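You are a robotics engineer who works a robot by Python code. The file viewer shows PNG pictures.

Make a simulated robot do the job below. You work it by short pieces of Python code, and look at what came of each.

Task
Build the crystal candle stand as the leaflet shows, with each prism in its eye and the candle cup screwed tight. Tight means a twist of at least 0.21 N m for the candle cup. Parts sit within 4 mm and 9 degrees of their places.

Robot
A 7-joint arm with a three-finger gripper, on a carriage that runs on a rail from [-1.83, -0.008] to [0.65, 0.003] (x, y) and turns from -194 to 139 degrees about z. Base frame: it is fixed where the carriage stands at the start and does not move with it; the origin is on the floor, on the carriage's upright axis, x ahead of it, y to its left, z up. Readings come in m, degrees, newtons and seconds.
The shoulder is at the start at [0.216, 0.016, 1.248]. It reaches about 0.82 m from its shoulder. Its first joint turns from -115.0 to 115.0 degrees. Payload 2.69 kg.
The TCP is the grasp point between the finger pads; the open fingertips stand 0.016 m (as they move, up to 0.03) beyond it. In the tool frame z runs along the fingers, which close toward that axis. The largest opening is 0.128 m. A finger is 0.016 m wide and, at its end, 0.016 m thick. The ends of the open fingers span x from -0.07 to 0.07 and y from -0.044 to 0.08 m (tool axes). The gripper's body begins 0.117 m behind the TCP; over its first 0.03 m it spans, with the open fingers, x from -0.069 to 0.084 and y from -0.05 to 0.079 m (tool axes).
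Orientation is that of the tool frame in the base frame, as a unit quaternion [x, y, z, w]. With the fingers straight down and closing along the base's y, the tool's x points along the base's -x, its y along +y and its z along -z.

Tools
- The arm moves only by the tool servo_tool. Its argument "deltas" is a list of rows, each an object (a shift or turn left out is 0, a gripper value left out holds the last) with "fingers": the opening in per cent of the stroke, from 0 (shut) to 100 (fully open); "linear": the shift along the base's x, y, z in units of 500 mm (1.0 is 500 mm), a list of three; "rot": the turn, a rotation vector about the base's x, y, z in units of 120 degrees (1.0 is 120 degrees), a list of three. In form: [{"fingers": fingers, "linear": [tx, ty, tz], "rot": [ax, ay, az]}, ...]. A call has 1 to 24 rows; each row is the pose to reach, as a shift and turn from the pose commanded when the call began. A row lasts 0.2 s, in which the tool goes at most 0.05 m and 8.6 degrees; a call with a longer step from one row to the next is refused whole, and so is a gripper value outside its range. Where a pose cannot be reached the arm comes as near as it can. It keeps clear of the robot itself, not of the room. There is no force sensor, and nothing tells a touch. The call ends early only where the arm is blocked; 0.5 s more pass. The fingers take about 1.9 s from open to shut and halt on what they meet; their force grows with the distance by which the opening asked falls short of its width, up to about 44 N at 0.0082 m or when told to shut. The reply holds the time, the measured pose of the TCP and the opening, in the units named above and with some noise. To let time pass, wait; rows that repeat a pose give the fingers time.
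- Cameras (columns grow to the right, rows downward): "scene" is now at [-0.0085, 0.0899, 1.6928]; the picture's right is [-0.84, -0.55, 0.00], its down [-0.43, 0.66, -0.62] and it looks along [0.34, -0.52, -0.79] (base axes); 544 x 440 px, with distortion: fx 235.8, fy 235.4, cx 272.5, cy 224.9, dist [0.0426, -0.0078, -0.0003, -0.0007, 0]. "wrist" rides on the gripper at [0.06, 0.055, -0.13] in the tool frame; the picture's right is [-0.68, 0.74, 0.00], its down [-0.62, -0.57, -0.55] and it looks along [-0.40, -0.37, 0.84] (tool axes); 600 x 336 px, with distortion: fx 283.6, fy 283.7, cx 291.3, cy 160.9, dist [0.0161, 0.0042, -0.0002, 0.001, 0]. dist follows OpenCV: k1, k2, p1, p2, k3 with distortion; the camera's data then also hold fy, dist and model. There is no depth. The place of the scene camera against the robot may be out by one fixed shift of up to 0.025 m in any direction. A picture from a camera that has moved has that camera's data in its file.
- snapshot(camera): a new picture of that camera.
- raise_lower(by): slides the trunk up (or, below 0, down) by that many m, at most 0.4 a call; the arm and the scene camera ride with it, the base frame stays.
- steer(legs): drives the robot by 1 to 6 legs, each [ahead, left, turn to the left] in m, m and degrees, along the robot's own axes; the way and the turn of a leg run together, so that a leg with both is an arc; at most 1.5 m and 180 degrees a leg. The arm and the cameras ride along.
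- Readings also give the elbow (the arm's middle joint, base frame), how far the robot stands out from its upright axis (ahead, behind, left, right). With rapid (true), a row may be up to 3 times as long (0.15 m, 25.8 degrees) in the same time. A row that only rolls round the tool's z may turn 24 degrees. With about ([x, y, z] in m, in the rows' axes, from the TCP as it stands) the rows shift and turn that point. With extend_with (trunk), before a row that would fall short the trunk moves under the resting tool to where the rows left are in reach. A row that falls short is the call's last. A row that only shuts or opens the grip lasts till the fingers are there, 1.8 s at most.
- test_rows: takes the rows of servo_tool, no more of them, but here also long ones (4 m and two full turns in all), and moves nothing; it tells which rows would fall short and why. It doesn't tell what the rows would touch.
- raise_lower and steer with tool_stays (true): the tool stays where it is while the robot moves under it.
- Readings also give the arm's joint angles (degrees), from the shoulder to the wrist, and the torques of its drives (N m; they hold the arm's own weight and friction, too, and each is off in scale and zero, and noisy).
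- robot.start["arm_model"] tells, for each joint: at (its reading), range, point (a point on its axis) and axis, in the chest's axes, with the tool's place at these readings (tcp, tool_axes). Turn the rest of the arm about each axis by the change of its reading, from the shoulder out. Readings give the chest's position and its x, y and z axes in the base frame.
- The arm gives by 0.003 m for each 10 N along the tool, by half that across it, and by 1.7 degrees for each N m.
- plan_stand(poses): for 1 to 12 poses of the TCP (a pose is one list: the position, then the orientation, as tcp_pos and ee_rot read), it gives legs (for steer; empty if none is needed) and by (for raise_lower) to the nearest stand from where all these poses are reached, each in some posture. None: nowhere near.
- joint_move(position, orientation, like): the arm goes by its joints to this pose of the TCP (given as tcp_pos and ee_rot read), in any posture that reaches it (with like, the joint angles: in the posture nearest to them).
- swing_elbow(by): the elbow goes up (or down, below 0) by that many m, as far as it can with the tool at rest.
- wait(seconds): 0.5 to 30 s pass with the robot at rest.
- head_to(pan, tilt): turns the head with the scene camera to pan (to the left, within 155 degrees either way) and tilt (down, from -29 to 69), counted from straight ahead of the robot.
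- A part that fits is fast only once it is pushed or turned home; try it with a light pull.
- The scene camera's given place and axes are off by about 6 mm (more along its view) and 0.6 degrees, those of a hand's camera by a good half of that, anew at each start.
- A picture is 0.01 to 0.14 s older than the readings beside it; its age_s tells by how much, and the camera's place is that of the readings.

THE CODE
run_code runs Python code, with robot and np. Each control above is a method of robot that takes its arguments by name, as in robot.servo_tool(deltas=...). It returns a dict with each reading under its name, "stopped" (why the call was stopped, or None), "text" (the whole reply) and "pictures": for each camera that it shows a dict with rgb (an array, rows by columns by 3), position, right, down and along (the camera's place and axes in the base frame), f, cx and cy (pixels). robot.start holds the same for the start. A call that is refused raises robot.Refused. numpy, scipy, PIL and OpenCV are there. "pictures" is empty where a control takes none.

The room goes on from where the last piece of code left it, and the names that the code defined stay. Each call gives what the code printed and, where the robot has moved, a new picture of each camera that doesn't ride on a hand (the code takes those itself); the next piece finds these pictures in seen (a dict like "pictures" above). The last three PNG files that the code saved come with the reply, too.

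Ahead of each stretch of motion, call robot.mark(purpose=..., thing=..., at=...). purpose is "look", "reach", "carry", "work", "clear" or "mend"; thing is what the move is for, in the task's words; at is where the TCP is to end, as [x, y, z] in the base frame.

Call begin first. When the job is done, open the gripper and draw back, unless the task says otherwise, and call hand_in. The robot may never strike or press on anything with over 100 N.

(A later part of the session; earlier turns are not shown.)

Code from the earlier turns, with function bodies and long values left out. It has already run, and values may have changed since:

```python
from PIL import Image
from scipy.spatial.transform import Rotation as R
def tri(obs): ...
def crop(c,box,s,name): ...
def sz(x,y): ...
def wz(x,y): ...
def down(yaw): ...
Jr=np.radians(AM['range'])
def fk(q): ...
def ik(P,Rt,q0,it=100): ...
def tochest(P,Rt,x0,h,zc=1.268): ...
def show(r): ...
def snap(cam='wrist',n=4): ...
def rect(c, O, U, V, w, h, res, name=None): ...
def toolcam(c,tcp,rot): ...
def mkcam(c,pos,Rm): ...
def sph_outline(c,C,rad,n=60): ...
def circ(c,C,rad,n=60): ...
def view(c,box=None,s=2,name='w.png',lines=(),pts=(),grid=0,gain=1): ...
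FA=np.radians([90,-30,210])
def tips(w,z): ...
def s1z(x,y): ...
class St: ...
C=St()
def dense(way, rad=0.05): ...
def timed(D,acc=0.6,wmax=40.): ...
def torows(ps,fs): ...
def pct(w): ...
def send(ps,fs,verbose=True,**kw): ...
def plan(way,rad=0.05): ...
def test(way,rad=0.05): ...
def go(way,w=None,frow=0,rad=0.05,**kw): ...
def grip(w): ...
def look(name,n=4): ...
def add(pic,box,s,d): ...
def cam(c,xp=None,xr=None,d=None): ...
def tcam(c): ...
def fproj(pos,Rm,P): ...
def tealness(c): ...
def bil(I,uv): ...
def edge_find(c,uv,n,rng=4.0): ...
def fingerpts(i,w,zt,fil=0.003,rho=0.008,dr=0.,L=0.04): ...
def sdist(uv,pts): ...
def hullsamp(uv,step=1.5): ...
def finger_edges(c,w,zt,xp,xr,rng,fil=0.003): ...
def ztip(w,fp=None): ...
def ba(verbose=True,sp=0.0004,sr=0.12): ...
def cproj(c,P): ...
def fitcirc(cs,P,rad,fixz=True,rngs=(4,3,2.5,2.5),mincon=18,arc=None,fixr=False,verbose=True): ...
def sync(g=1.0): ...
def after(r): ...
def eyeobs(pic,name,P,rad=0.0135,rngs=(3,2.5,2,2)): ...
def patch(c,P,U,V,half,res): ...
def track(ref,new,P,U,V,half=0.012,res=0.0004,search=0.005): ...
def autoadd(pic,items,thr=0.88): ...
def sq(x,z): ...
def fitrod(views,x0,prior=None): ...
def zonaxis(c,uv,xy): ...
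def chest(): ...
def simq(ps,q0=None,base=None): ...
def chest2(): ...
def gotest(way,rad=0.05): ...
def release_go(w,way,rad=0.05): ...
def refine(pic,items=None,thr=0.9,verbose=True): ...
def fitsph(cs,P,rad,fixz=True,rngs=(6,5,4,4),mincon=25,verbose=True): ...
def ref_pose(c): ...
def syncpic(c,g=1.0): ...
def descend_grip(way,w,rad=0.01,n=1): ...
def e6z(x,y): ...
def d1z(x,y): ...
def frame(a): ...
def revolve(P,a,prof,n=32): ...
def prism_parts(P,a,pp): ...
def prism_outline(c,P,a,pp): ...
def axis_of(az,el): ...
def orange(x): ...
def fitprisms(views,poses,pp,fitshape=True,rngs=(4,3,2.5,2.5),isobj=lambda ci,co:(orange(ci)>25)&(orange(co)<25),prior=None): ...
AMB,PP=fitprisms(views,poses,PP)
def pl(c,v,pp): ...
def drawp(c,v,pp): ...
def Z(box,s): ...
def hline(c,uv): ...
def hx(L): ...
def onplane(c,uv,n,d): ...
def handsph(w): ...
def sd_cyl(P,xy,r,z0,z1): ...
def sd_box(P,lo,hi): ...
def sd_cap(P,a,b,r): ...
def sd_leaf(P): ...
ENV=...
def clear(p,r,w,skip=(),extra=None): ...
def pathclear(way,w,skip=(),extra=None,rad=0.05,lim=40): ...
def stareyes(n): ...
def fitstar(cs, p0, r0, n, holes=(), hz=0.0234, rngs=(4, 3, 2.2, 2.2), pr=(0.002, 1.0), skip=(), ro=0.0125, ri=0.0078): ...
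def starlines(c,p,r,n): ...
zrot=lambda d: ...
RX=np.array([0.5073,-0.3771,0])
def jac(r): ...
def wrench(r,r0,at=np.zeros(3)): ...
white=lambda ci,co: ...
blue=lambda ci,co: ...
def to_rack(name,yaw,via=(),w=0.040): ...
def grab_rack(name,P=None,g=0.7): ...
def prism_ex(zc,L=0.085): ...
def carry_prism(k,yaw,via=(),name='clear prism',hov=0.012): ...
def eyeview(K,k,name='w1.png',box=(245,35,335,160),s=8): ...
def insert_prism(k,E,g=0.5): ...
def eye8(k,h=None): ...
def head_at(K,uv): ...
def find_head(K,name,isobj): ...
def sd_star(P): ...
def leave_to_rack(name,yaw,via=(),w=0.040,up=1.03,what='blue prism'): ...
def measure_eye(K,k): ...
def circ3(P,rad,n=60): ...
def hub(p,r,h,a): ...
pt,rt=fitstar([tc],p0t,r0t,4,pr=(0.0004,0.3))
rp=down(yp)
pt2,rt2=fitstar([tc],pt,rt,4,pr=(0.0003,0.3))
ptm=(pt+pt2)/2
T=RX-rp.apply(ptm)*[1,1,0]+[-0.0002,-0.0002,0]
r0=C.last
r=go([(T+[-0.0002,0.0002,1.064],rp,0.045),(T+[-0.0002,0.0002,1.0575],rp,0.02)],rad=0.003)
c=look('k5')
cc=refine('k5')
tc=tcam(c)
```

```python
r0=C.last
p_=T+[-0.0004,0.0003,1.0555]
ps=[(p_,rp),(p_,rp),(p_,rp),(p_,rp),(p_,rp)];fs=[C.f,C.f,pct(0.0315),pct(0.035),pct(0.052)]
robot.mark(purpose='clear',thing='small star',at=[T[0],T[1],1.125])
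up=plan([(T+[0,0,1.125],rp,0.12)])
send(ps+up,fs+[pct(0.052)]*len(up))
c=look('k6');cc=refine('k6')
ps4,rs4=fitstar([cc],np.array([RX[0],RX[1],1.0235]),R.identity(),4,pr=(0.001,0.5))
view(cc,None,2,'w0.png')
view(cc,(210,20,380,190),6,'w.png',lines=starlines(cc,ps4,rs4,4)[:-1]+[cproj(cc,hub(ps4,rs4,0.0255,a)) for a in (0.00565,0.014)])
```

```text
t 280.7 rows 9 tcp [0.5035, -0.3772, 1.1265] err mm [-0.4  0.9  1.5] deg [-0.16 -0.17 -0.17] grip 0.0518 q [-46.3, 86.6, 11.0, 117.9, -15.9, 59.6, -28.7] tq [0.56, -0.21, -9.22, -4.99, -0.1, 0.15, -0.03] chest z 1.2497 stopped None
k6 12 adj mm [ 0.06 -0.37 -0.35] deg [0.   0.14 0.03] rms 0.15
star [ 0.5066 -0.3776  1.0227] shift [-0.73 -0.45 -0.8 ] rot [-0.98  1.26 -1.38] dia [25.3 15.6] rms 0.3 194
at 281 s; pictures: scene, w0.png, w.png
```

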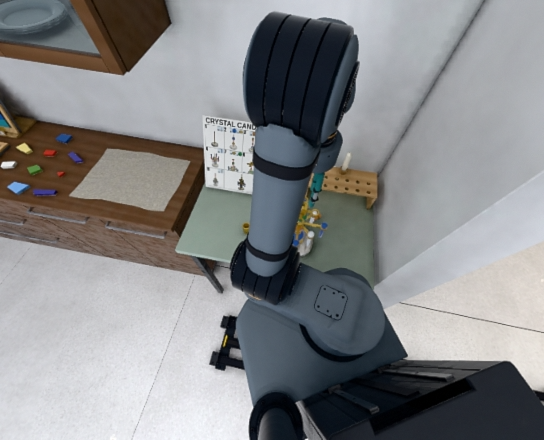

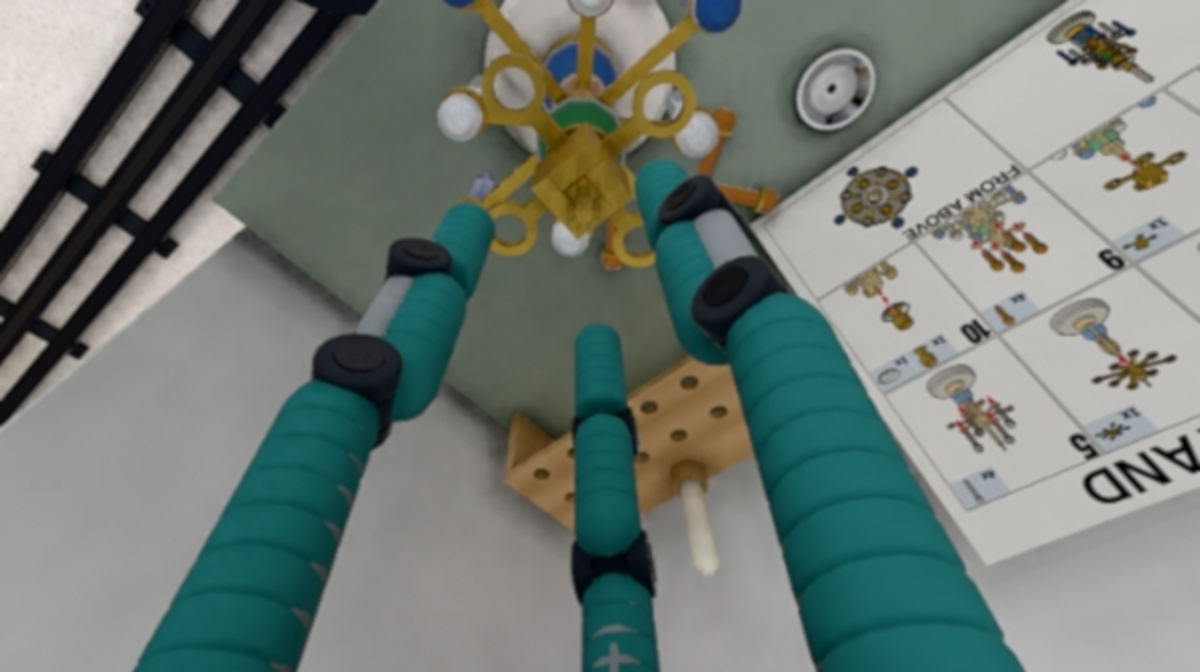

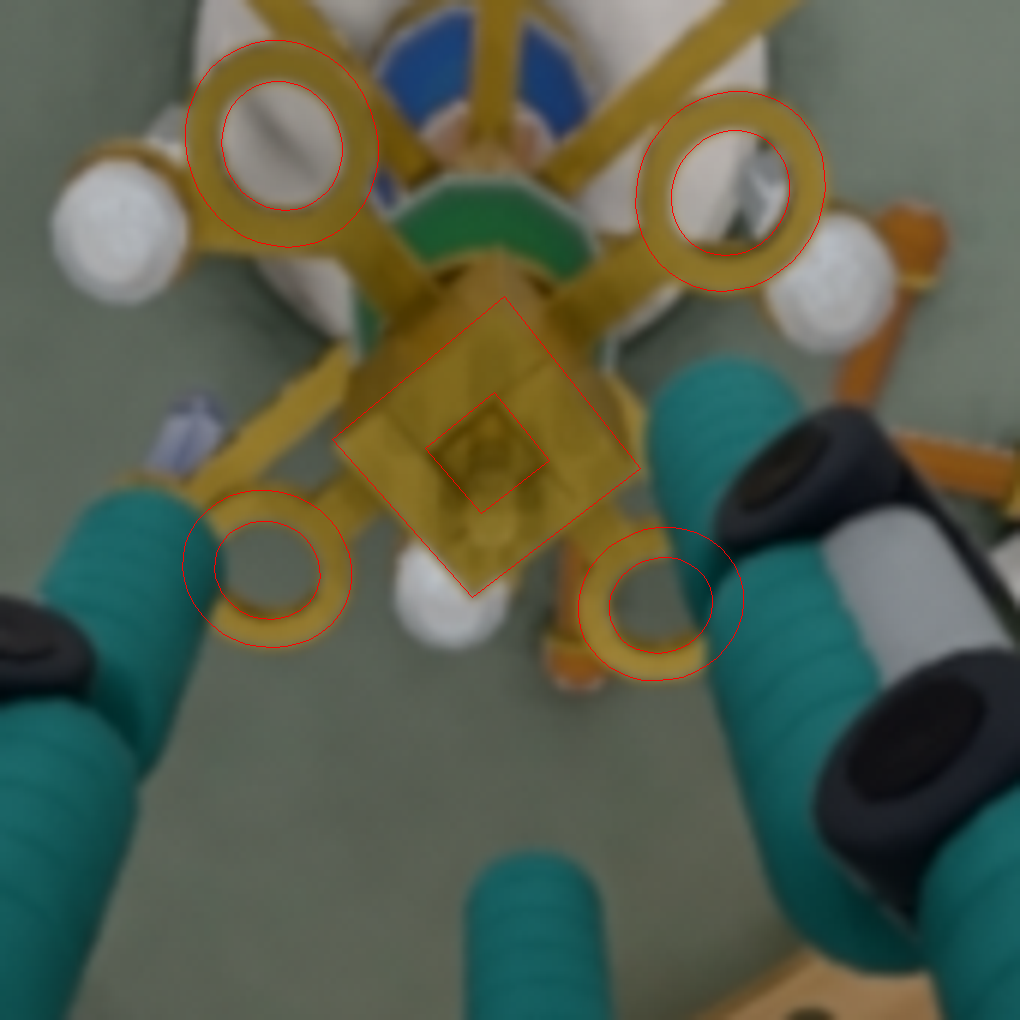

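```python
Z4=1.0230
def eye4(k,h=None):
    a=np.radians((C.h4 if h is None else h)+90*k);return np.array([C.s4[0]+0.0418*np.cos(a),C.s4[1]+0.0418*np.sin(a),Z4])
C.h4=-1.4;C.s4=np.array([0.5069,-0.3774])
def sd_star4(P):
    d=sd_box(P,[RX[0]-0.0145,RX[1]-0.0145,1.018],[RX[0]+0.0145,RX[1]+0.0145,1.0485])
    for k in range(4):
        e=eye4(k);d=np.minimum(d,sd_cyl(P,e,0.0125,1.018,1.023));d=np.minimum(d,sd_cap(P,[RX[0],RX[1],1.0205],e-[0,0,0.0025],0.004))
    return d
ENV['star4']=sd_star4
def sd_prism(v):
    a=axis_of(*v[3:]);c=v[:3]
    return lambda P: np.minimum(sd_cap(P,c,c+a*0.045,0.0068),sd_cap(P,c-a*0.004,c-a*0.006,0.0115))
for k in AMB: ENV['A%d'%k]=sd_prism(AMB[k])
WP=0.0265
def pinch_tool(w=WP,s=0.006,rider=0):
    e=np.array([np.cos(FA[rider]),np.sin(FA[rider]),0]);return -0.5*(w/2+0.008)*e+[0,0,ztip(w)-s]
def pinch_pose(v,th,sg,rider=0,s=0.006,back=0.005):
    a=axis_of(*v[3:]);h=np.array([a[0],a[1],0]);h/=np.linalg.norm(h);Zv=np.array([0,0,1.]);t=np.radians(th)
    z=-np.cos(t)*Zv+np.sin(t)*h;y=np.cos(t)*h+np.sin(t)*Zv
    r=R.from_rotvec(a*np.radians(sg))*R.from_matrix(np.c_[np.cross(y,z),y,z])*R.from_rotvec([0,0,np.pi/2-FA[rider]])
    return v[:3]-a*back-r.apply(pinch_tool(s=s,rider=rider)),r
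def armsph(q,base=None):
    cp_,cR=base or chest2();_,_,pts,_=fk(np.radians(q));W=cp_+pts@cR.T;S=[]
    for a,b,r in ((2,3,0.065),(3,4,0.06),(4,5,0.055)):
        for u in np.linspace(0,1,6): S.append([*(W[a]+(W[b]-W[a])*u),r])
    return np.array(S)
def armclear(q,base=None):
    S=armsph(q,base);return {k:round(float((f(S[:,:3])-S[:,3]).min()*1e3)) for k,f in ENV.items()}
print(np.degrees(FA),C.last['joint angles'])
low=lambda d,lim=25:{k:v for k,v in sorted(d.items(),key=lambda x:x[1]) if v<lim}
from scipy.spatial.transform import Slerp
def reachq(p,r,q0=None,p0=None,r0=None,n=14):
    p0=C.p if p0 is None else p0;r0=C.r if r0 is None else r0
    ps=[(p0+(p-p0)*u,R.from_rotvec((r*r0.inv()).as_rotvec()*u)*r0) for u in np.linspace(0,1,n+1)[1:]]
    o=simq(ps,q0);return o[-1][0],all(k for _,k in o)
for k in (3,2,1):
  for rider in (0,1,2):
    for th in (25,35,45):
      best=None
      for sg in (-16,-8,0,8,16):
        p,r=pinch_pose(AMB[k],th,sg,rider);d=clear(p,r,0.04,skip=('table','A%d'%k)+(('A3',) if k<3 else ())+(('A2',) if k<2 else ()))
        m=min(d.values())-abs(sg)*0.3
        if best is None or m>best[0]: best=(m,sg,p,r,d)
      q,ok=reachq(best[2],best[3])
      print(k,'rider',rider,'th',th,'sg',best[1],low(best[4]),q,ok,low(armclear(q),40))
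```

```text
[ 90. -30. 210.] [-46.3, 86.6, 11.0, 117.9, -15.9, 59.6, -28.7]
3 rider 0 th 25 sg -8 {'marble': 10.9, 'dish': 14.2, 'A4': 16.9, 'star8': 17.9} [-82.  95.  88.  52. -53.  51. 172.] True {}
3 rider 0 th 35 sg -8 {'marble': 9.3, 'dish': 10.5, 'star8': 14.2, 'A4': 23.7} [-94. 101.  99.  32. -63.  65. 172.] True {}
3 rider 0 th 45 sg 0 {'marble': 6.0, 'star8': 6.9, 'dish': 11.5} [-75.  78.  87.  78. 108. -51.  82.] True {}
3 rider 1 th 25 sg -16 {'star8': -7.4, 'dish': 8.7, 'A4': 15.9, 'marble': 16.4} [-41.  48.  79.  83. -62.  44. -45.] True {}
3 rider 1 th 35 sg -16 {'star8': 1.9, 'dish': 5.6, 'marble': 14.0, 'A4': 22.4} [-46.  47.  83.  82. -76.  50. -32.] True {}
3 rider 1 th 45 sg 8 {'star8': -2.4, 'marble': 4.1, 'dish': 16.3} [ -77.   81.   86.   85. -113.   50.   15.] True {}
3 rider 2 th 25 sg -8 {'marble': 10.9, 'dish': 14.2, 'A4': 16.9, 'star8': 17.9} [-67.  80.  81.  73. -61.  40.  71.] True {}
3 rider 2 th 35 sg -8 {'marble': 9.3, 'dish': 10.5, 'star8': 22.7, 'A4': 23.7} [-74.  81.  85.  68. -75.  48.  82.] True {}
3 rider 2 th 45 sg 0 {'cup': 3.6, 'marble': 6.0, 'dish': 11.5, 'star8': 11.5} [-89.  93.  92.  61. -89.  54.  98.] True {}
2 rider 0 th 25 sg -8 {'A4': 7.2, 'star8': 15.0, 'leaf': 16.4, 'rack': 17.9} [-66.  89.  90.  48. -52.  49. 163.] True {}
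2 rider 0 th 35 sg 0 {'star8': 3.0, 'A4': 7.1, 'leaf': 17.0, 'rack': 24.7} [-46.  63.  79.  91.  88. -37.  83.] True {}
2 rider 0 th 45 sg -8 {'A4': -2.6, 'star8': 10.2, 'leaf': 15.8, 'rack': 23.9} [-83.  96. 109.  19. -75.  65. 172.] True {}
2 rider 1 th 25 sg -16 {'star8': 1.6, 'A4': 2.1, 'rack': 12.1, 'leaf': 13.2} [-31.  47.  81.  76. -64.  44. -55.] True {}
2 rider 1 th 35 sg 8 {'star8': -11.0, 'star4': -2.8, 'stack': 7.4, 'A4': 12.1, 'leaf': 18.0, 'rod': 20.4} [ -72.   94.   83.   76. -106.   31.   -1.] True {'star4': 13, 'ring2': 34, 'star8': 36}
2 rider 1 th 45 sg 0 {'star8': -10.4, 'A4': 1.9, 'stack': 8.6, 'leaf': 16.9, 'rod': 21.6} [ -59.   73.   87.   79. -110.   48.   -2.] True {'star8': 34}
2 rider 2 th 25 sg -8 {'A4': 7.2, 'leaf': 16.4, 'rack': 17.9, 'star8': 19.0} [-54.  77.  83.  67. -60.  39.  60.] True {}
2 rider 2 th 35 sg 0 {'A4': 7.1, 'star8': 7.5, 'leaf': 17.0, 'rack': 24.7} [-76.  96.  88.  60. -77.  39.  81.] True {'star4': 39}
2 rider 2 th 45 sg 0 {'A4': 1.9, 'star8': 8.2, 'leaf': 16.9} [-80.  95.  94.  54. -91.  49.  90.] True {'star8': 36}
1 rider 0 th 25 sg -16 {} [  -4.   62.   83.   70.    8.   61. -118.] True {}
1 rider 0 th 35 sg -16 {'rack': 10.4, 'wall': 24.8} [  10.   45.   90.   57.    1.   78. -118.] True {'wall': 38}
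1 rider 0 th 45 sg -8 {'rack': -13.1} [  33.   12.  105.   28.  -11.  106. -111.] True {'candle': 39}
1 rider 1 th 25 sg -16 {} [-5. 63. 83. 69.  8. 62.  2.] True {}
1 rider 1 th 35 sg -16 {'rack': 10.4, 'wall': 24.8} [ 8. 47. 91. 55. -0. 80.  1.] True {}
1 rider 1 th 45 sg -8 {'rack': -13.1} [ 32.  14. 106.  26. -12. 108.   8.] True {'wall': 38}
1 rider 2 th 25 sg 0 {'rack': 6.0} [  90.  -70.   95.   35.   -2.   81. -172.] False {}
1 rider 2 th 35 sg 0 {'rack': -18.7, 'candle': 16.7} [  75.  -48.  101.   27.   -4.   95. -172.] False {'candle': 33}
1 rider 2 th 45 sg 0 {'rack': -46.1, 'candle': 1.2} [  43.   -3.  109.   18.  -15.  114. -172.] False {'candle': 25}
at 281 s; pictures: none, as the robot has not moved
```

```python
def prism_in_tool(v,p,r): return r.inv().apply(v[:3]-p), r.inv().apply(axis_of(*v[3:]))
def place_pose(ct,at,eye,az,dz):
    # az: azimuth from the eye toward the hand's body ; collar dz above the eye's top
    r1=R.align_vectors([[0,0,-1.]],[at])[0];zt=r1.apply([0,0,-1.]);a0=np.arctan2(zt[1],zt[0])
    r=R.from_rotvec([0,0,np.radians(az)-a0])*r1
    return eye+[0,0,dz]-r.apply(ct),r
Jr_save=Jr.copy();Jr[6]=np.radians([-400,400])
for k,rider,th,sg in ((3,0,35,-8),(3,2,35,-8),(2,0,25,-8),(2,0,30,-8),(1,0,30,-12),(1,1,30,-12)):
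    p,r=pinch_pose(AMB[k],th,sg,rider);q,ok=reachq(p,r);ct,at=prism_in_tool(AMB[k],p,r)
    print('A',k,'rider',rider,th,sg,q,ok,'phi',np.degrees(np.arccos(at[2])).round(),low(clear(p,r,0.04,skip=('table','A%d'%k,'A3'))))
    for e in range(4):
        for daz in (-60,-30,0,30,60):
            az=90*e+daz
            pp_,rp_=place_pose(ct,at,eye4(e),az,0.026)
            q2,ok=reachq(pp_,rp_,q,p+[0,0,0.2],r,n=20)
            ang=np.degrees((rp_*r.inv()).magnitude())
            if ok and ang<125: print('   eye',e,'az',az,'ang',round(ang),q2,low(clear(pp_,rp_,0.04),15),low(armclear(q2),50))
Jr[:]=Jr_save
```

```text
A 3 rider 0 35 -8 [-90.  98.  95.  42. -65.  59. 179.] True phi 50.0 {'marble': 9.3, 'dish': 10.5, 'star8': 14.2, 'A4': 23.7}
   eye 0 az -60 ang 108 [-32.  46.  61.  66. -56. 125.  34.] {'star4': 0.3, 'rod': 6.0} {}
   eye 1 az 150 ang 109 [-39. 135.  35. 134.  29.  66.  83.] {'star4': 0.4, 'rod': 5.3} {}
   eye 2 az 150 ang 109 [-44. 135.  41. 116.  25.  75.  91.] {'star4': 3.9, 'wall': 14.6} {'wall': 30}
   eye 2 az 180 ang 94 [-59. 135.  59.  71.  -3. 110.  87.] {'wall': -17.2, 'star4': 3.9} {'wall': -4}
   eye 2 az 210 ang 86 [-37. 103.  62.  64. -27. 125.  65.] {'star4': 3.9, 'wall': 14.6} {'wall': 35}
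   eye 2 az 240 ang 85 [-24.  76.  62.  66. -40. 128.  50.] {'star4': 0.7, 'rod': 5.8} {}
   eye 3 az 210 ang 86 [-34.  94.  63.  61. -21. 125.  71.] {'star4': 0.7, 'rod': 6.7} {}
   eye 3 az 240 ang 85 [-17.  63.  64.  61. -37. 131.  54.] {'star4': 3.9} {}
   eye 3 az 270 ang 93 [-11.  41.  64.  59. -50. 134.  40.] {'star4': 3.9} {}
   eye 3 az 300 ang 108 [-20.  38.  63.  62. -60. 129.  29.] {'star4': 3.9} {}
A 3 rider 2 35 -8 [-74.  81.  85.  68. -75.  48.  82.] True phi 50.0 {'marble': 9.3, 'dish': 10.5, 'star8': 22.7, 'A4': 23.7}
   eye 0 az -60 ang 108 [-18.  29.  57.  77. -48. 117. -77.] {'star4': 0.3, 'rod': 6.0} {}
   eye 1 az 150 ang 109 [-39. 135.  35. 134.  29.  66. -37.] {'star4': 0.4, 'rod': 5.3} {}
   eye 2 az 150 ang 109 [-44. 135.  41. 116.  25.  75. -29.] {'star4': 3.9, 'wall': 14.6} {'wall': 30}
   eye 2 az 180 ang 94 [-27. 109.  47. 100.   1.  93. -38.] {'wall': -17.2, 'star4': 3.9} {'wall': -2}
   eye 2 az 210 ang 86 [-12.  79.  50.  92. -15. 103. -48.] {'star4': 3.9, 'wall': 14.6} {'wall': 29}
   eye 2 az 240 ang 85 [ -6.  56.  53.  85. -29. 111. -60.] {'star4': 0.7, 'rod': 5.8} {}
   eye 3 az 210 ang 86 [-13.  72.  53.  87. -10. 104. -44.] {'star4': 0.7, 'rod': 6.7} {}
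   eye 3 az 240 ang 85 [ -3.  46.  57.  76. -26. 117. -57.] {'star4': 3.9} {}
   eye 3 az 270 ang 93 [ -0.  27.  60.  68. -42. 126. -72.] {'star4': 3.9} {}
   eye 3 az 300 ang 108 [ -9.  23.  60.  70. -54. 122. -84.] {'star4': 3.9} {}
A 2 rider 0 25 -8 [-66.  89.  90.  48. -52.  49. 163.] True phi 56.0 {'A4': 7.2, 'star8': 15.0, 'leaf': 16.4, 'rack': 17.9}
   eye 0 az -60 ang 105 [-18.  28.  64.  68. -56. 130.  35.] {'star4': 0.2, 'rod': 6.4} {}
   eye 0 az -30 ang 125 [-36.  35.  60.  78. -63. 115.  32.] {'star4': 0.2} {}
   eye 1 az 150 ang 106 [-34. 135.  41. 133.  26.  71.  76.] {'star4': 0.2, 'rod': 5.5} {}
   eye 2 az 150 ang 106 [-40. 135.  46. 114.  24.  81.  84.] {'wall': -2.1, 'star4': 0.2} {'wall': 11}
   eye 2 az 180 ang 91 [-41. 122.  58.  81.  -4. 109.  79.] {'wall': -36.5, 'star4': 0.2} {'wall': -21}
   eye 2 az 210 ang 82 [-20.  88.  60.  77. -23. 119.  64.] {'wall': -2.1, 'star4': 0.2} {'wall': 15}
   eye 2 az 240 ang 82 [-10.  61.  62.  73. -37. 125.  52.] {'star4': 0.2, 'rod': 6.0} {}
   eye 3 az 210 ang 82 [-19.  80.  62.  72. -17. 120.  69.] {'star4': 0.2, 'rod': 7.1} {}
   eye 3 az 240 ang 82 [ -4.  48.  65.  66. -34. 131.  55.] {'star4': 0.2} {}
   eye 3 az 270 ang 90 [  3.  23.  67.  59. -51. 140.  39.] {'star4': 0.2} {}
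   eye 3 az 300 ang 105 [ -6.  19.  67.  61. -63. 136.  28.] {'star4': 0.2} {}
   eye 3 az 330 ang 125 [-28.  33.  61.  75. -67. 115.  28.] {'star4': 0.2, 'rod': 5.6} {}
A 2 rider 0 30 -8 [-72.  93.  93.  42. -58.  52. 167.] True phi 51.0 {'A4': 4.6, 'star8': 14.8, 'leaf': 16.3, 'rack': 20.5}
   eye 0 az -60 ang 105 [-27.  40.  61.  69. -54. 125.  36.] {'star4': 0.3, 'rod': 6.1} {}
   eye 0 az -30 ang 125 [-44.  47.  57.  77. -61. 111.  31.] {'star4': 3.2} {}
   eye 1 az 150 ang 106 [-38. 135.  36. 134.  29.  67.  81.] {'star4': 0.4, 'rod': 5.3} {}
   eye 2 az 150 ang 106 [-43. 135.  42. 115.  25.  76.  90.] {'star4': 3.2, 'wall': 10.9} {'wall': 23}
   eye 2 az 180 ang 91 [-54. 131.  58.  75.  -3. 109.  85.] {'wall': -21.4, 'star4': 3.2} {'wall': -4}
   eye 2 az 210 ang 82 [-29.  97.  59.  72. -24. 120.  66.] {'star4': 3.2, 'wall': 10.9} {'wall': 22}
   eye 2 az 240 ang 82 [-18.  70.  60.  71. -37. 124.  52.] {'star4': 0.8, 'rod': 5.9} {}
   eye 3 az 210 ang 82 [-28.  88.  61.  68. -18. 120.  71.] {'star4': 0.8, 'rod': 6.8} {}
   eye 3 az 240 ang 82 [-12.  57.  63.  65. -34. 128.  56.] {'star4': 3.2} {}
   eye 3 az 270 ang 90 [ -7.  35.  64.  61. -49. 134.  41.] {'star4': 3.2} {}
   eye 3 az 300 ang 105 [-15.  32.  63.  64. -59. 129.  30.] {'star4': 3.2} {}
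   eye 3 az 330 ang 125 [-36.  45.  58.  75. -65. 110.  27.] {'star4': 0.8, 'rod': 5.4} {}
A 1 rider 0 30 -12 [   3.   51.   86.   63.    2.   70. -112.] True phi 53.0 {'rack': 16.1}
   eye 0 az -30 ang 116 [-42.  44.  59.  76. -63. 113.  30.] {'star4': 1.9} {}
   eye 0 az 0 ang 99 [-66.  61.  53.  92. -70.  92.  33.] {'star4': 1.9} {}
   eye 0 az 30 ang 87 [-96.  88.  47. 105. -84.  72.  38.] {'star4': 1.9} {}
   eye 0 az 60 ang 83 [-112.  106.   39.  129. -121.   57.   61.] {'star4': 0.3, 'rod': 4.9} {}
   eye 1 az 30 ang 87 [-107.  100.   44.  114.  -87.   69.   45.] {'star4': 0.4, 'rod': 6.0} {}
   eye 1 az 60 ang 83 [-108.  105.   36.  147.   78.  -63.  -70.] {'star4': 1.9} {}
   eye 1 az 150 ang 116 [ -36.  135.   38.  133.   28.   69. -281.] {'star4': 0.4, 'rod': 5.4} {}
   eye 2 az 150 ang 116 [ -31.  128.   42.  121.   24.   76. -276.] {'star4': 1.9, 'wall': 5.3} {'wall': 17}
   eye 3 az 330 ang 116 [-36.  44.  60.  72. -67. 113.  26.] {'star4': 0.9, 'rod': 5.5} {}
A 1 rider 1 30 -12 [ 1. 54. 87. 61.  1. 72.  8.] True phi 53.0 {'rack': 16.1}
   eye 0 az -30 ang 116 [-44.  47.  60.  74. -64. 115. 149.] {'star4': 1.9} {}
   eye 0 az 0 ang 99 [-68.  64.  53.  89. -70.  93. 151.] {'star4': 1.9} {}
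   eye 0 az 30 ang 87 [-98.  90.  48. 103. -84.  72. 157.] {'star4': 1.9} {}
   eye 0 az 60 ang 83 [-112.  106.   39.  129. -121.   57.  181.] {'star4': 0.3, 'rod': 4.9} {}
   eye 1 az 30 ang 87 [-109.  101.   45.  112.  -87.   69.  164.] {'star4': 0.4, 'rod': 6.0} {}
   eye 1 az 60 ang 83 [-108.  105.   36.  147.   78.  -63.   50.] {'star4': 1.9} {}
   eye 1 az 150 ang 116 [ -36.  135.   38.  133.   28.   69. -161.] {'star4': 0.4, 'rod': 5.4} {}
   eye 2 az 150 ang 116 [ -37.  132.   43.  118.   24.   77. -154.] {'star4': 1.9, 'wall': 5.3} {'wall': 19}
   eye 3 az 330 ang 116 [-38.  47.  61.  71. -68. 115. 144.] {'star4': 0.9, 'rod': 5.5} {}
at 281 s; pictures: none, as the robot has not moved
```

```python
def pinch_pose(v,th,sg,rider=0,s=0.006,back=0.005,dy=0):
    a=axis_of(v[3]+np.radians(dy),v[4]);h=np.array([a[0],a[1],0]);h/=np.linalg.norm(h);Zv=np.array([0,0,1.]);t=np.radians(th)
    z=-np.cos(t)*Zv+np.sin(t)*h;y=np.cos(t)*h+np.sin(t)*Zv
    r=R.from_rotvec(a*np.radians(sg))*R.from_matrix(np.c_[np.cross(y,z),y,z])*R.from_rotvec([0,0,np.pi/2-FA[rider]])
    return v[:3]-axis_of(*v[3:])*back-r.apply(pinch_tool(s=s,rider=rider)),r
def rmix(a,b,u): return R.from_rotvec((b*a.inv()).as_rotvec()*u)*a
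for th,sg,dy in ((35,-8,0),(35,0,0),(30,0,0),(30,-4,0),(35,-4,5),(30,-4,5),(35,0,5),(40,0,5)):
    p,r=pinch_pose(AMB[3],th,sg,0,dy=dy);zt_=r.apply([0,0,1.])
    pre=p-zt_*0.045
    way=[(np.array([0.66,-0.44,1.12]),rmix(C.r,r,0.45),0.25,0.06),(pre+[0.045,0,0.09],rmix(C.r,r,0.95),0.25,0.05),(pre,r,0.15,0.01),(p,r,0.05)]
    ps=plan(way);o=simq(ps)
    if len(ps)>24: ps=[ps[i] for i in np.linspace(0,len(ps)-1,24).round().astype(int)]
    t=robot.test_rows(deltas=torows(ps,[C.f]*len(ps)))['text']
    print(th,sg,dy,p.round(4),o[-1],pathclear(way,0.042,lim=20),t[:400])
```

```text
35 -8 0 [ 0.5728 -0.4806  0.816 ] (array([-94., 101.,  99.,  32., -63.,  65., 172.]), True) {'table': -3.5, 'A3': 5.8, 'marble': 8.5, 'dish': 9.5, 'star8': 14.2} every row is in reach
35 0 0 [ 0.5707 -0.478   0.8163] (array([-109.,  115.,  104.,   19.,  -60.,   64.,  172.]), True) {'star8': -8.0, 'table': -0.1, 'marble': 4.6, 'A3': 5.8, 'dish': 14.8} would fall short: row 17, 18, 19, 20, 21, 22, 23, 24 (row 17: the arm would meet the robot's body; short by 0.01 m and 3.0 degrees; another posture of the arm reaches the last pose; with extend_with the robot looks for a place from which the rows are in reach)
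30 0 0 [ 0.569  -0.4793  0.8166] (array([-106.,  116.,   98.,   30.,  -54.,   57.,  172.]), True) {'star8': -5.1, 'table': 0.4, 'marble': 4.6, 'A3': 5.8, 'dish': 16.9} would fall short: row 18, 19, 20, 21, 22, 23, 24 (row 18: the arm would meet the robot's body; short by 0.006 m and 1.0 degrees; another posture of the arm reaches the last pose; with extend_with the robot looks for a place from which the rows are in reach)
30 -4 0 [ 0.5701 -0.4807  0.8165] (array([-98., 108.,  96.,  36., -56.,  58., 172.]), True) {'table': -1.4, 'A3': 5.8, 'star8': 6.1, 'marble': 6.8, 'dish': 14.2} every row is in reach
35 -4 5 [ 0.5717 -0.4789  0.8162] (array([-106.,  113.,  100.,   29.,  -62.,   59.,  172.]), True) {'star8': -5.0, 'table': -1.9, 'marble': 4.0, 'A3': 5.7, 'dish': 13.3} would fall short: row 18, 19, 20, 21, 22, 23, 24 (row 18: the arm would meet the robot's body; short by 0.032 m and 3.0 degrees; another posture of the arm reaches the last pose; with extend_with the robot looks for a place from which the rows are in reach)
30 -4 5 [ 0.5701 -0.4804  0.8165] (array([-101.,  111.,   94.,   40.,  -57.,   52.,  172.]), True) {'table': -1.4, 'star8': 2.4, 'marble': 4.7, 'A3': 5.7, 'dish': 15.0} every row is in reach
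35 0 5 [ 0.5705 -0.4777  0.8163] (array([-112.,  120.,  102.,   23.,  -60.,   59.,  172.]), False) {'star8': -16.2, 'table': -0.1, 'marble': 2.2, 'A3': 5.7, 'dish': 15.9} would fall short: row 16, 17, 18, 19, 20, 21, 22, 23, 24 (row 16: the arm would meet the robot's body; short by 0.014 m and 4.0 degrees; another posture of the arm reaches the last pose; with extend_with the robot looks for a place from which the rows are in reach)
40 0 5 [ 0.5721 -0.4762  0.8158] (array([-112.,  117.,  114.,    2.,  -65.,   70.,  166.]), False) {'star8': -8.7, 'table': -0.6, 'marble': 2.2, 'A3': 5.7, 'dish': 14.1} would fall short: row 15, 16, 17, 18, 19, 20, 21, 22, 23, 24 (row 15: the arm would meet the robot's body; short by 0.016 m and 6.0 degrees; another posture of the arm reaches the last pose; with extend_with the robot looks for a place from which the rows are in reach)
at 281 s; pictures: scene
```

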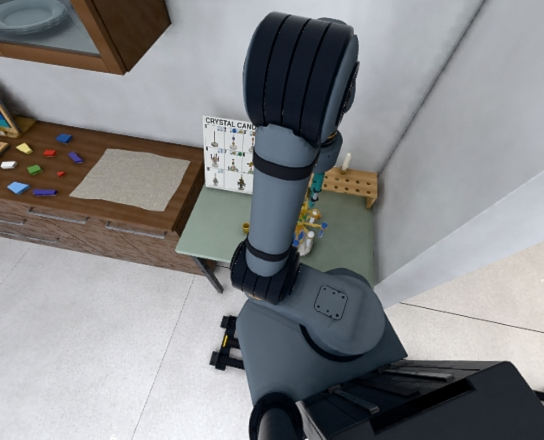

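```python
for th,sg,dy in ((35,-8,0),(35,-4,0),(35,-3,-4),(35,0,-5),(30,-3,-4),(40,-3,-4),(40,0,-6)):
    p,r=pinch_pose(AMB[3],th,sg,2,dy=dy);zt_=r.apply([0,0,1.])
    pre=p-zt_*0.045
    way=[(np.array([0.66,-0.44,1.12]),rmix(C.r,r,0.45),0.25,0.06),(pre+[0.035,0,0.09],rmix(C.r,r,0.95),0.25,0.05),(pre,r,0.15,0.01),(p-zt_*0.004,r,0.05)]
    ps=plan(way);o=simq(ps)
    t=robot.test_rows(deltas=torows(ps[:24],[C.f]*len(ps[:24])))['text']
    print(th,sg,dy,len(ps),p.round(4),o[-1],pathclear(way,0.042,lim=20),low(clear(p,r,0.0265),15),low(clear(p,r,0.032),3),t[:400])
```

```text
35 -8 0 16 [ 0.5728 -0.4806  0.816 ] (array([-67.,  74.,  82.,  77., -79.,  45.,  91.]), True) {'table': -0.3, 'A3': 5.9, 'marble': 10.1, 'dish': 11.4} {'A3': -1.0, 'table': 0.3} {'table': -1.1, 'A3': 1.3} every row is in reach
35 -4 0 16 [ 0.5718 -0.4793  0.8162] (array([-72.,  80.,  82.,  78., -83.,  42.,  97.]), True) {'table': 1.4, 'A3': 5.9, 'marble': 7.6, 'dish': 14.2, 'star8': 14.4} {'A3': -1.0, 'table': 1.6, 'marble': 13.4, 'star8': 14.5} {'table': 0.3, 'A3': 1.3} every row is in reach
35 -3 -4 16 [ 0.5716 -0.4793  0.8162] (array([-70.,  78.,  82.,  77., -81.,  44.,  99.]), True) {'table': 1.8, 'A3': 5.8, 'marble': 9.3, 'dish': 14.2, 'star8': 18.0} {'A3': -1.1, 'table': 1.9, 'marble': 14.7} {'table': 0.6, 'A3': 1.2} every row is in reach
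35 0 -5 16 [ 0.571  -0.4783  0.8163] (array([-74.,  82.,  82.,  77., -83.,  42., 104.]), True) {'table': 3.1, 'A3': 5.8, 'marble': 8.3, 'star8': 12.4, 'dish': 16.1} {'A3': -1.1, 'table': 2.8, 'star8': 12.5, 'marble': 13.7} {'A3': 1.2, 'table': 1.7} every row is in reach
30 -3 -4 16 [ 0.5698 -0.4805  0.8165] (array([-69.,  80.,  80.,  79., -74.,  39.,  93.]), True) {'table': 2.5, 'A3': 5.8, 'marble': 9.7, 'dish': 16.7, 'star8': 17.7} {'A3': -1.1, 'table': 2.1, 'marble': 14.8} {'table': 0.9, 'A3': 1.2} every row is in reach
40 -3 -4 16 [ 0.5734 -0.4781  0.8158] (array([-71.,  75.,  85.,  76., -86.,  49., 103.]), True) {'table': 1.2, 'A3': 5.8, 'marble': 9.2, 'dish': 11.7, 'cup': 19.6} {'A3': -1.1, 'table': 1.7, 'marble': 14.6} {'table': 0.3, 'A3': 1.2} every row is in reach
40 0 -6 16 [ 0.5728 -0.4772  0.8158] (array([-72.,  77.,  85.,  76., -87.,  48., 107.]), True) {'table': 2.5, 'A3': 5.8, 'marble': 9.3, 'dish': 13.3, 'star8': 17.9} {'A3': -1.1, 'table': 2.6, 'marble': 14.5} {'A3': 1.2, 'table': 1.4} every row is in reach
at 281 s; pictures: scene
```

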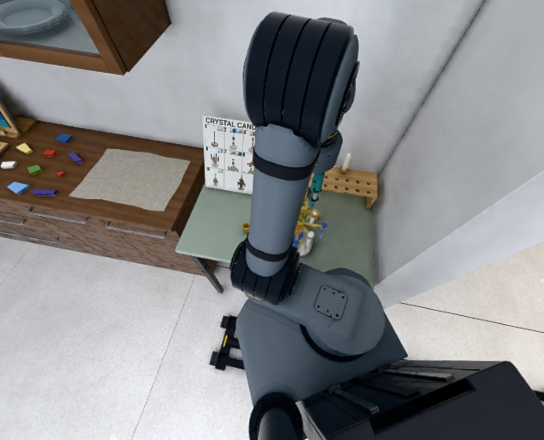

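```python
p,r=pinch_pose(AMB[3],35,-3,2,dy=-2);zt_=r.apply([0,0,1.]);pre=p-zt_*0.045
way=[(np.array([0.66,-0.44,1.12]),rmix(C.r,r,0.45),0.25,0.06),(pre+[0.035,0,0.09],rmix(C.r,r,0.95),0.25,0.05),(pre,r,0.15)]
print(pathclear(way,0.052))
robot.mark(purpose='reach',thing='amber prism',at=list(p))
go(way,w=0.042,frow=4)
c=look('l0');cc=refine('l0')
view(cc,None,2,'w.png',lines=sum([drawp(cc,AMB[k],PP) for k in AMB],[]))
```

```text
{'marble': 16.2, 'star8': 19.0, 'rod': 22.5, 'dish': 23.3, 'A3': 32.8, 'table': 33.7}
t 283.4 rows 12 tcp [0.5945, -0.465, 0.8539] err mm [0.9 0.4 0.8] deg [-0.25 -0.21 -0.03] grip 0.0414 q [-76.5, 81.1, 76.7, 80.5, -77.8, 44.7, 95.5] tq [-0.48, 0.38, -17.21, -2.85, -0.42, 0.68, 0.03] chest z 1.2519 stopped None
l0 2 adj mm [-0.71  0.41  0.13] deg [-0.05 -0.01 -0.11] rms 0.19
at 283 s; pictures: scene, w.png
```

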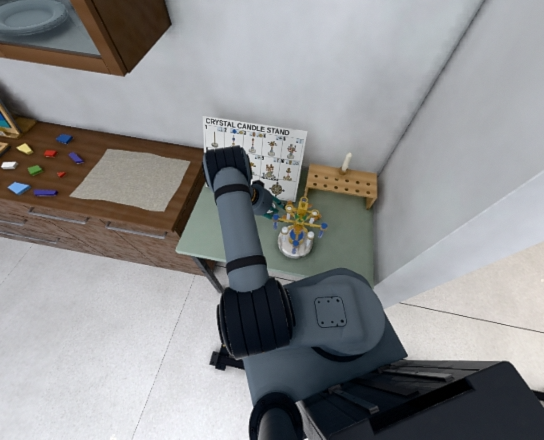

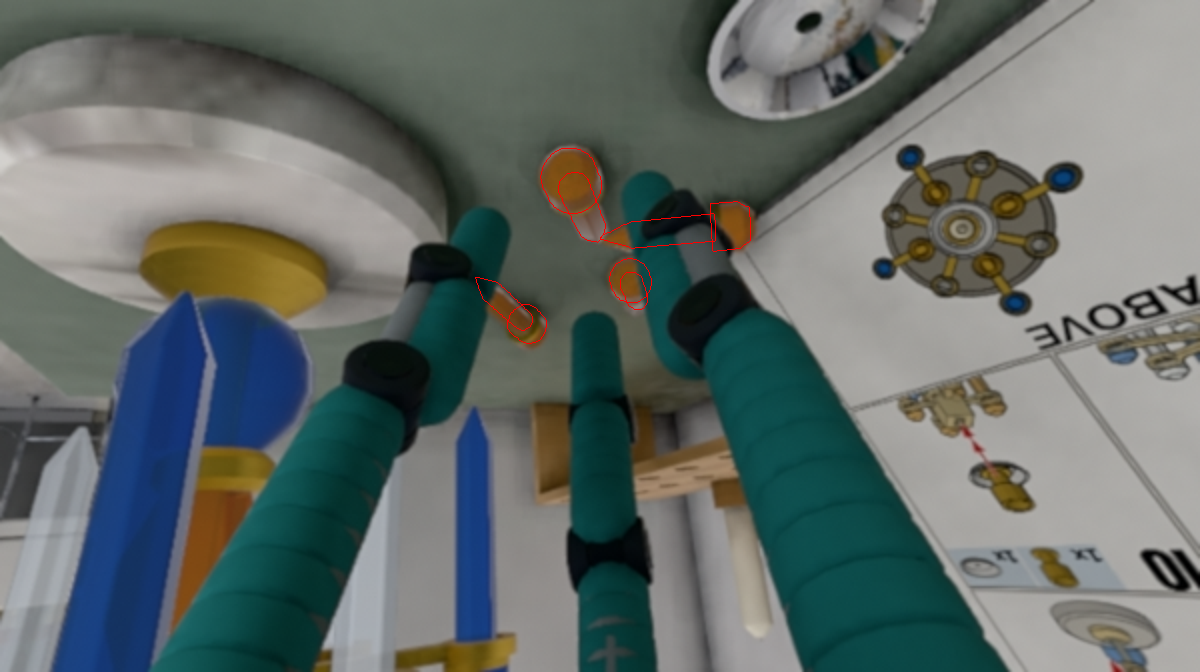

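```python
for n in ('k0',): refine(n)
V={3:[cam('l0'),cam('k0'),cam('j0'),cam('k6'),cam('k2')],4:[cam('l0'),cam('k6'),cam('k2'),cam('k5'),cam('j0'),cam('j5')],2:[cam('l0'),cam('k0'),cam('j0'),cam('j5')],1:[cam('l0'),cam('k0'),cam('k6'),cam('k2')]}
AM2,_=fitprisms(V,{k:AMB[k].copy() for k in AMB},PP,fitshape=False,rngs=(2.5,2,2))
for k in AM2: print(k,AM2[k][:3].round(4),np.degrees(AM2[k][3:]).round(1),((AM2[k]-AMB[k])[:3]*1e3).round(1))
ims=[view(cam('l0'),(225,60,385,185),6,None,lines=sum([drawp(cam('l0'),AM2[k],PP) for k in AMB],[])),view(cam('l0'),(225,60,385,185),6,None)]
im=Image.new('RGB',(960,1500));im.paste(ims[0],(0,0));im.paste(ims[1],(0,750));im.save('w.png')
```

```text
k0 2 adj mm [0.08 0.09 0.34] deg [-0.03 -0.01  0.07] rms 0.14
rms 0.28 812 shape mm [51.5 14.5  5.9 10.3 10.   9.8 14.5  7.1]
1 [ 0.4308 -0.5133  0.7886] [49.1 -5.2] [-0.8 -0.1 -0.5]
2 [ 0.4967 -0.5475  0.7907] [-144.1   -6.5] [-0.1  0.4  0.3]
3 [ 0.5625 -0.4842  0.791 ] [-141.    -4.2] [-0.8 -0.4  0.1]
4 [ 0.5561 -0.5563  0.7902] [130.5  -6.9] [-0.  -0.8 -0.3]
at 283 s; pictures: w.png
```

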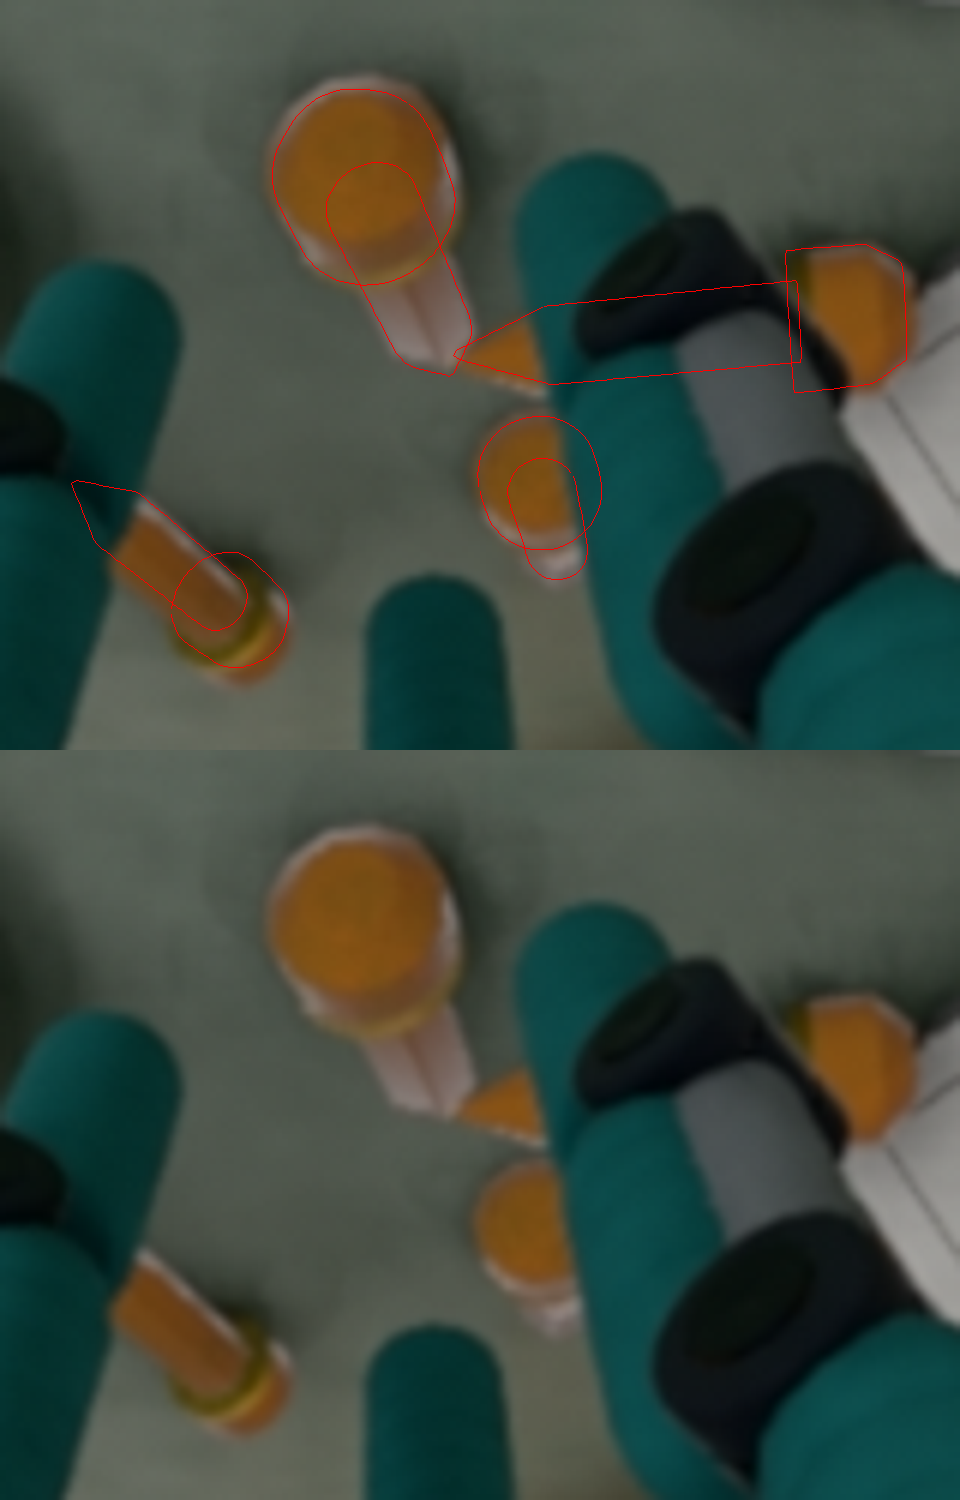

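```python
AMB.update(AM2)
v=AMB[3].copy();v[2]=0.7905;v[4]=np.radians(-6);v[3]=np.radians(-141.5)
p,r=pinch_pose(v,35,-3,2,back=0.0055,s=0.0065,dy=-1.5);zt_=r.apply([0,0,1.])
sync(0.4)
ps=plan([(p-zt_*0.015,r,0.09),(p-zt_*0.004,r,0.04)],0.003);fs=[C.f]*len(ps)
ps+=[ps[-1],(p-zt_*0.002,r),(p,r)];fs+=[C.f,pct(0.031),pct(0.031)]
r0=C.last
rr=send(ps,fs)
c=look('l1');cc=cam('l1');print(wrench(rr,r0),c['grip'])
ims=[view(cc,(225,70,365,185),7,None,lines=drawp(cc,v,PP)),view(cc,(225,70,365,185),7,None,gain=1.5)]
im=Image.new('RGB',(980,1610));im.paste(ims[0],(0,0));im.paste(ims[1],(0,805));im.save('w.png')
```

```text
t 285.1 rows 7 tcp [0.5714, -0.4782, 0.8157] err mm [0.5 1.1 0.2] deg [-0.06 -0.11 -0.11] grip 0.0303 q [-74.4, 82.7, 83.4, 75.4, -82.5, 42.2, 97.3] tq [0.72, 0.96, -16.09, -2.89, -0.46, 0.75, 0.06] chest z 1.2519 stopped None
[ 1.5883  1.3257  2.361   0.0011 -0.0056  0.0373] 0.0303
at 285 s; pictures: scene, w.png
```

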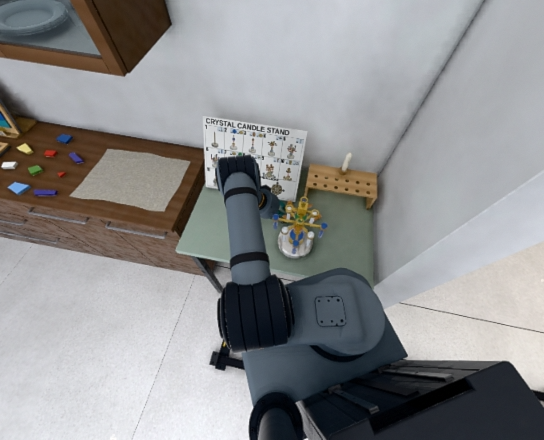

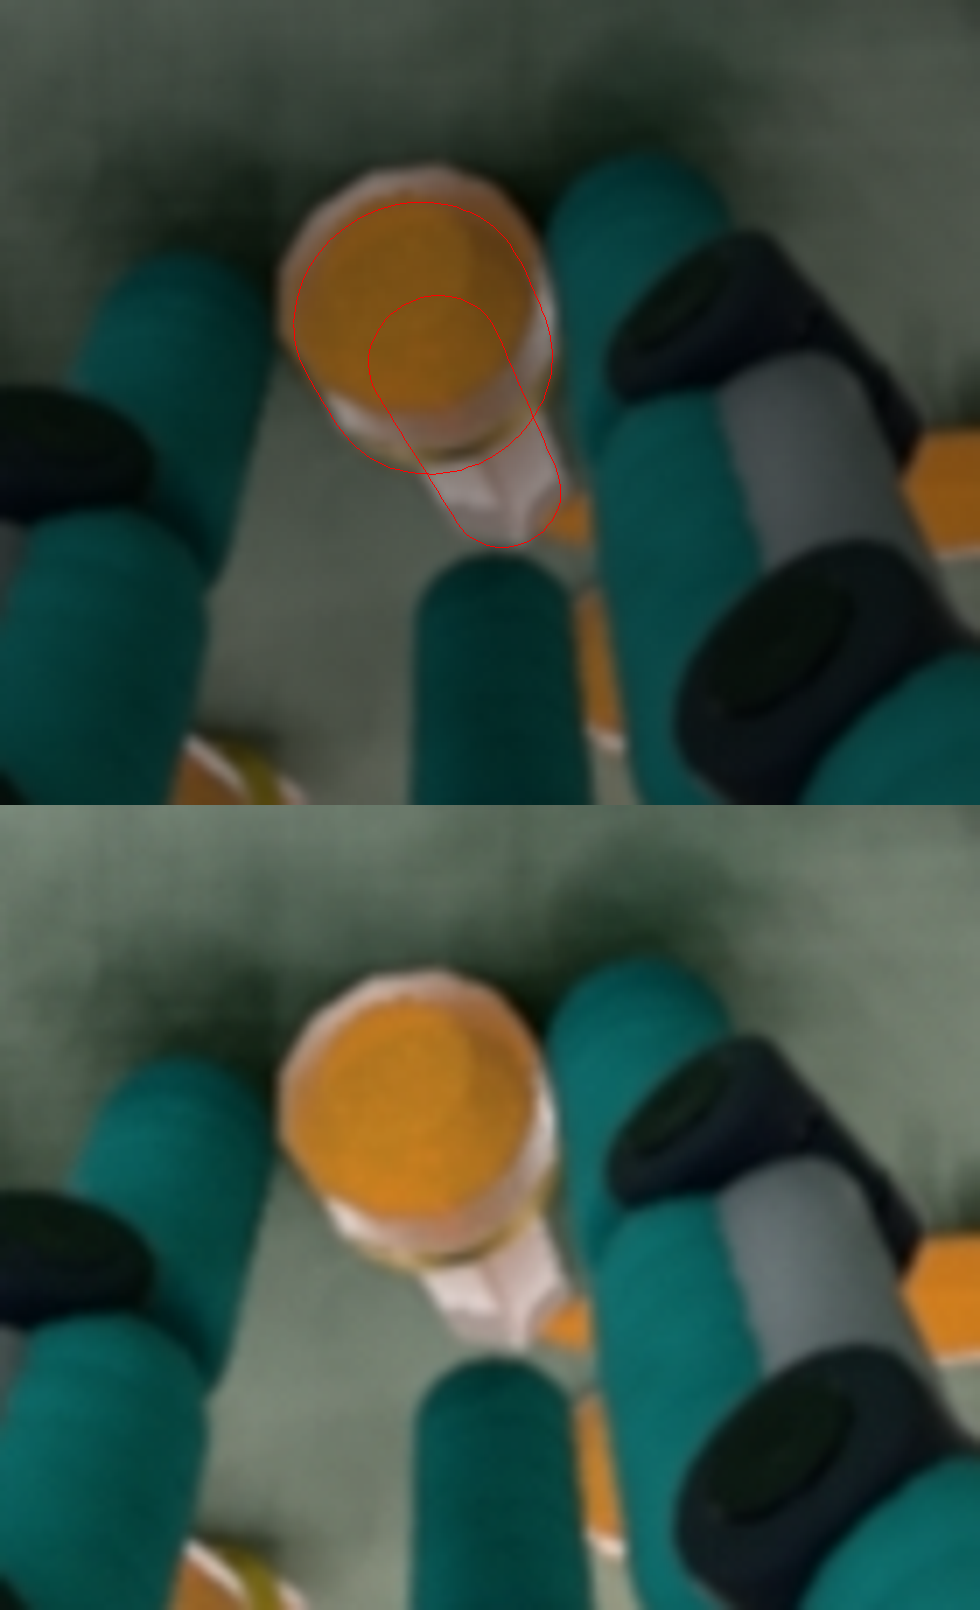

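```python
rr=send([(C.p,C.r)]*2,[pct(0.0238)]*2)
c=look('l2');cc=cam('l2');print(c['grip'])
ims=[view(cc,(225,70,365,185),7,None,lines=drawp(cc,v,PP)),view(cc,(225,70,365,185),7,None,gain=1.5)]
im=Image.new('RGB',(980,1610));im.paste(ims[0],(0,0));im.paste(ims[1],(0,805));im.save('w.png')
```

```text
t 286.1 rows 2 tcp [0.5722, -0.4783, 0.8158] err mm [1.3 1.  0.3] deg [-0.06 -0.11 -0.11] grip 0.0273 q [-74.5, 82.8, 83.5, 75.4, -82.6, 42.1, 97.4] tq [0.25, 0.05, -16.58, -3.07, -0.32, 0.8, 0.02] chest z 1.2519 stopped None
0.0273
at 286 s; pictures: scene, w.png
```

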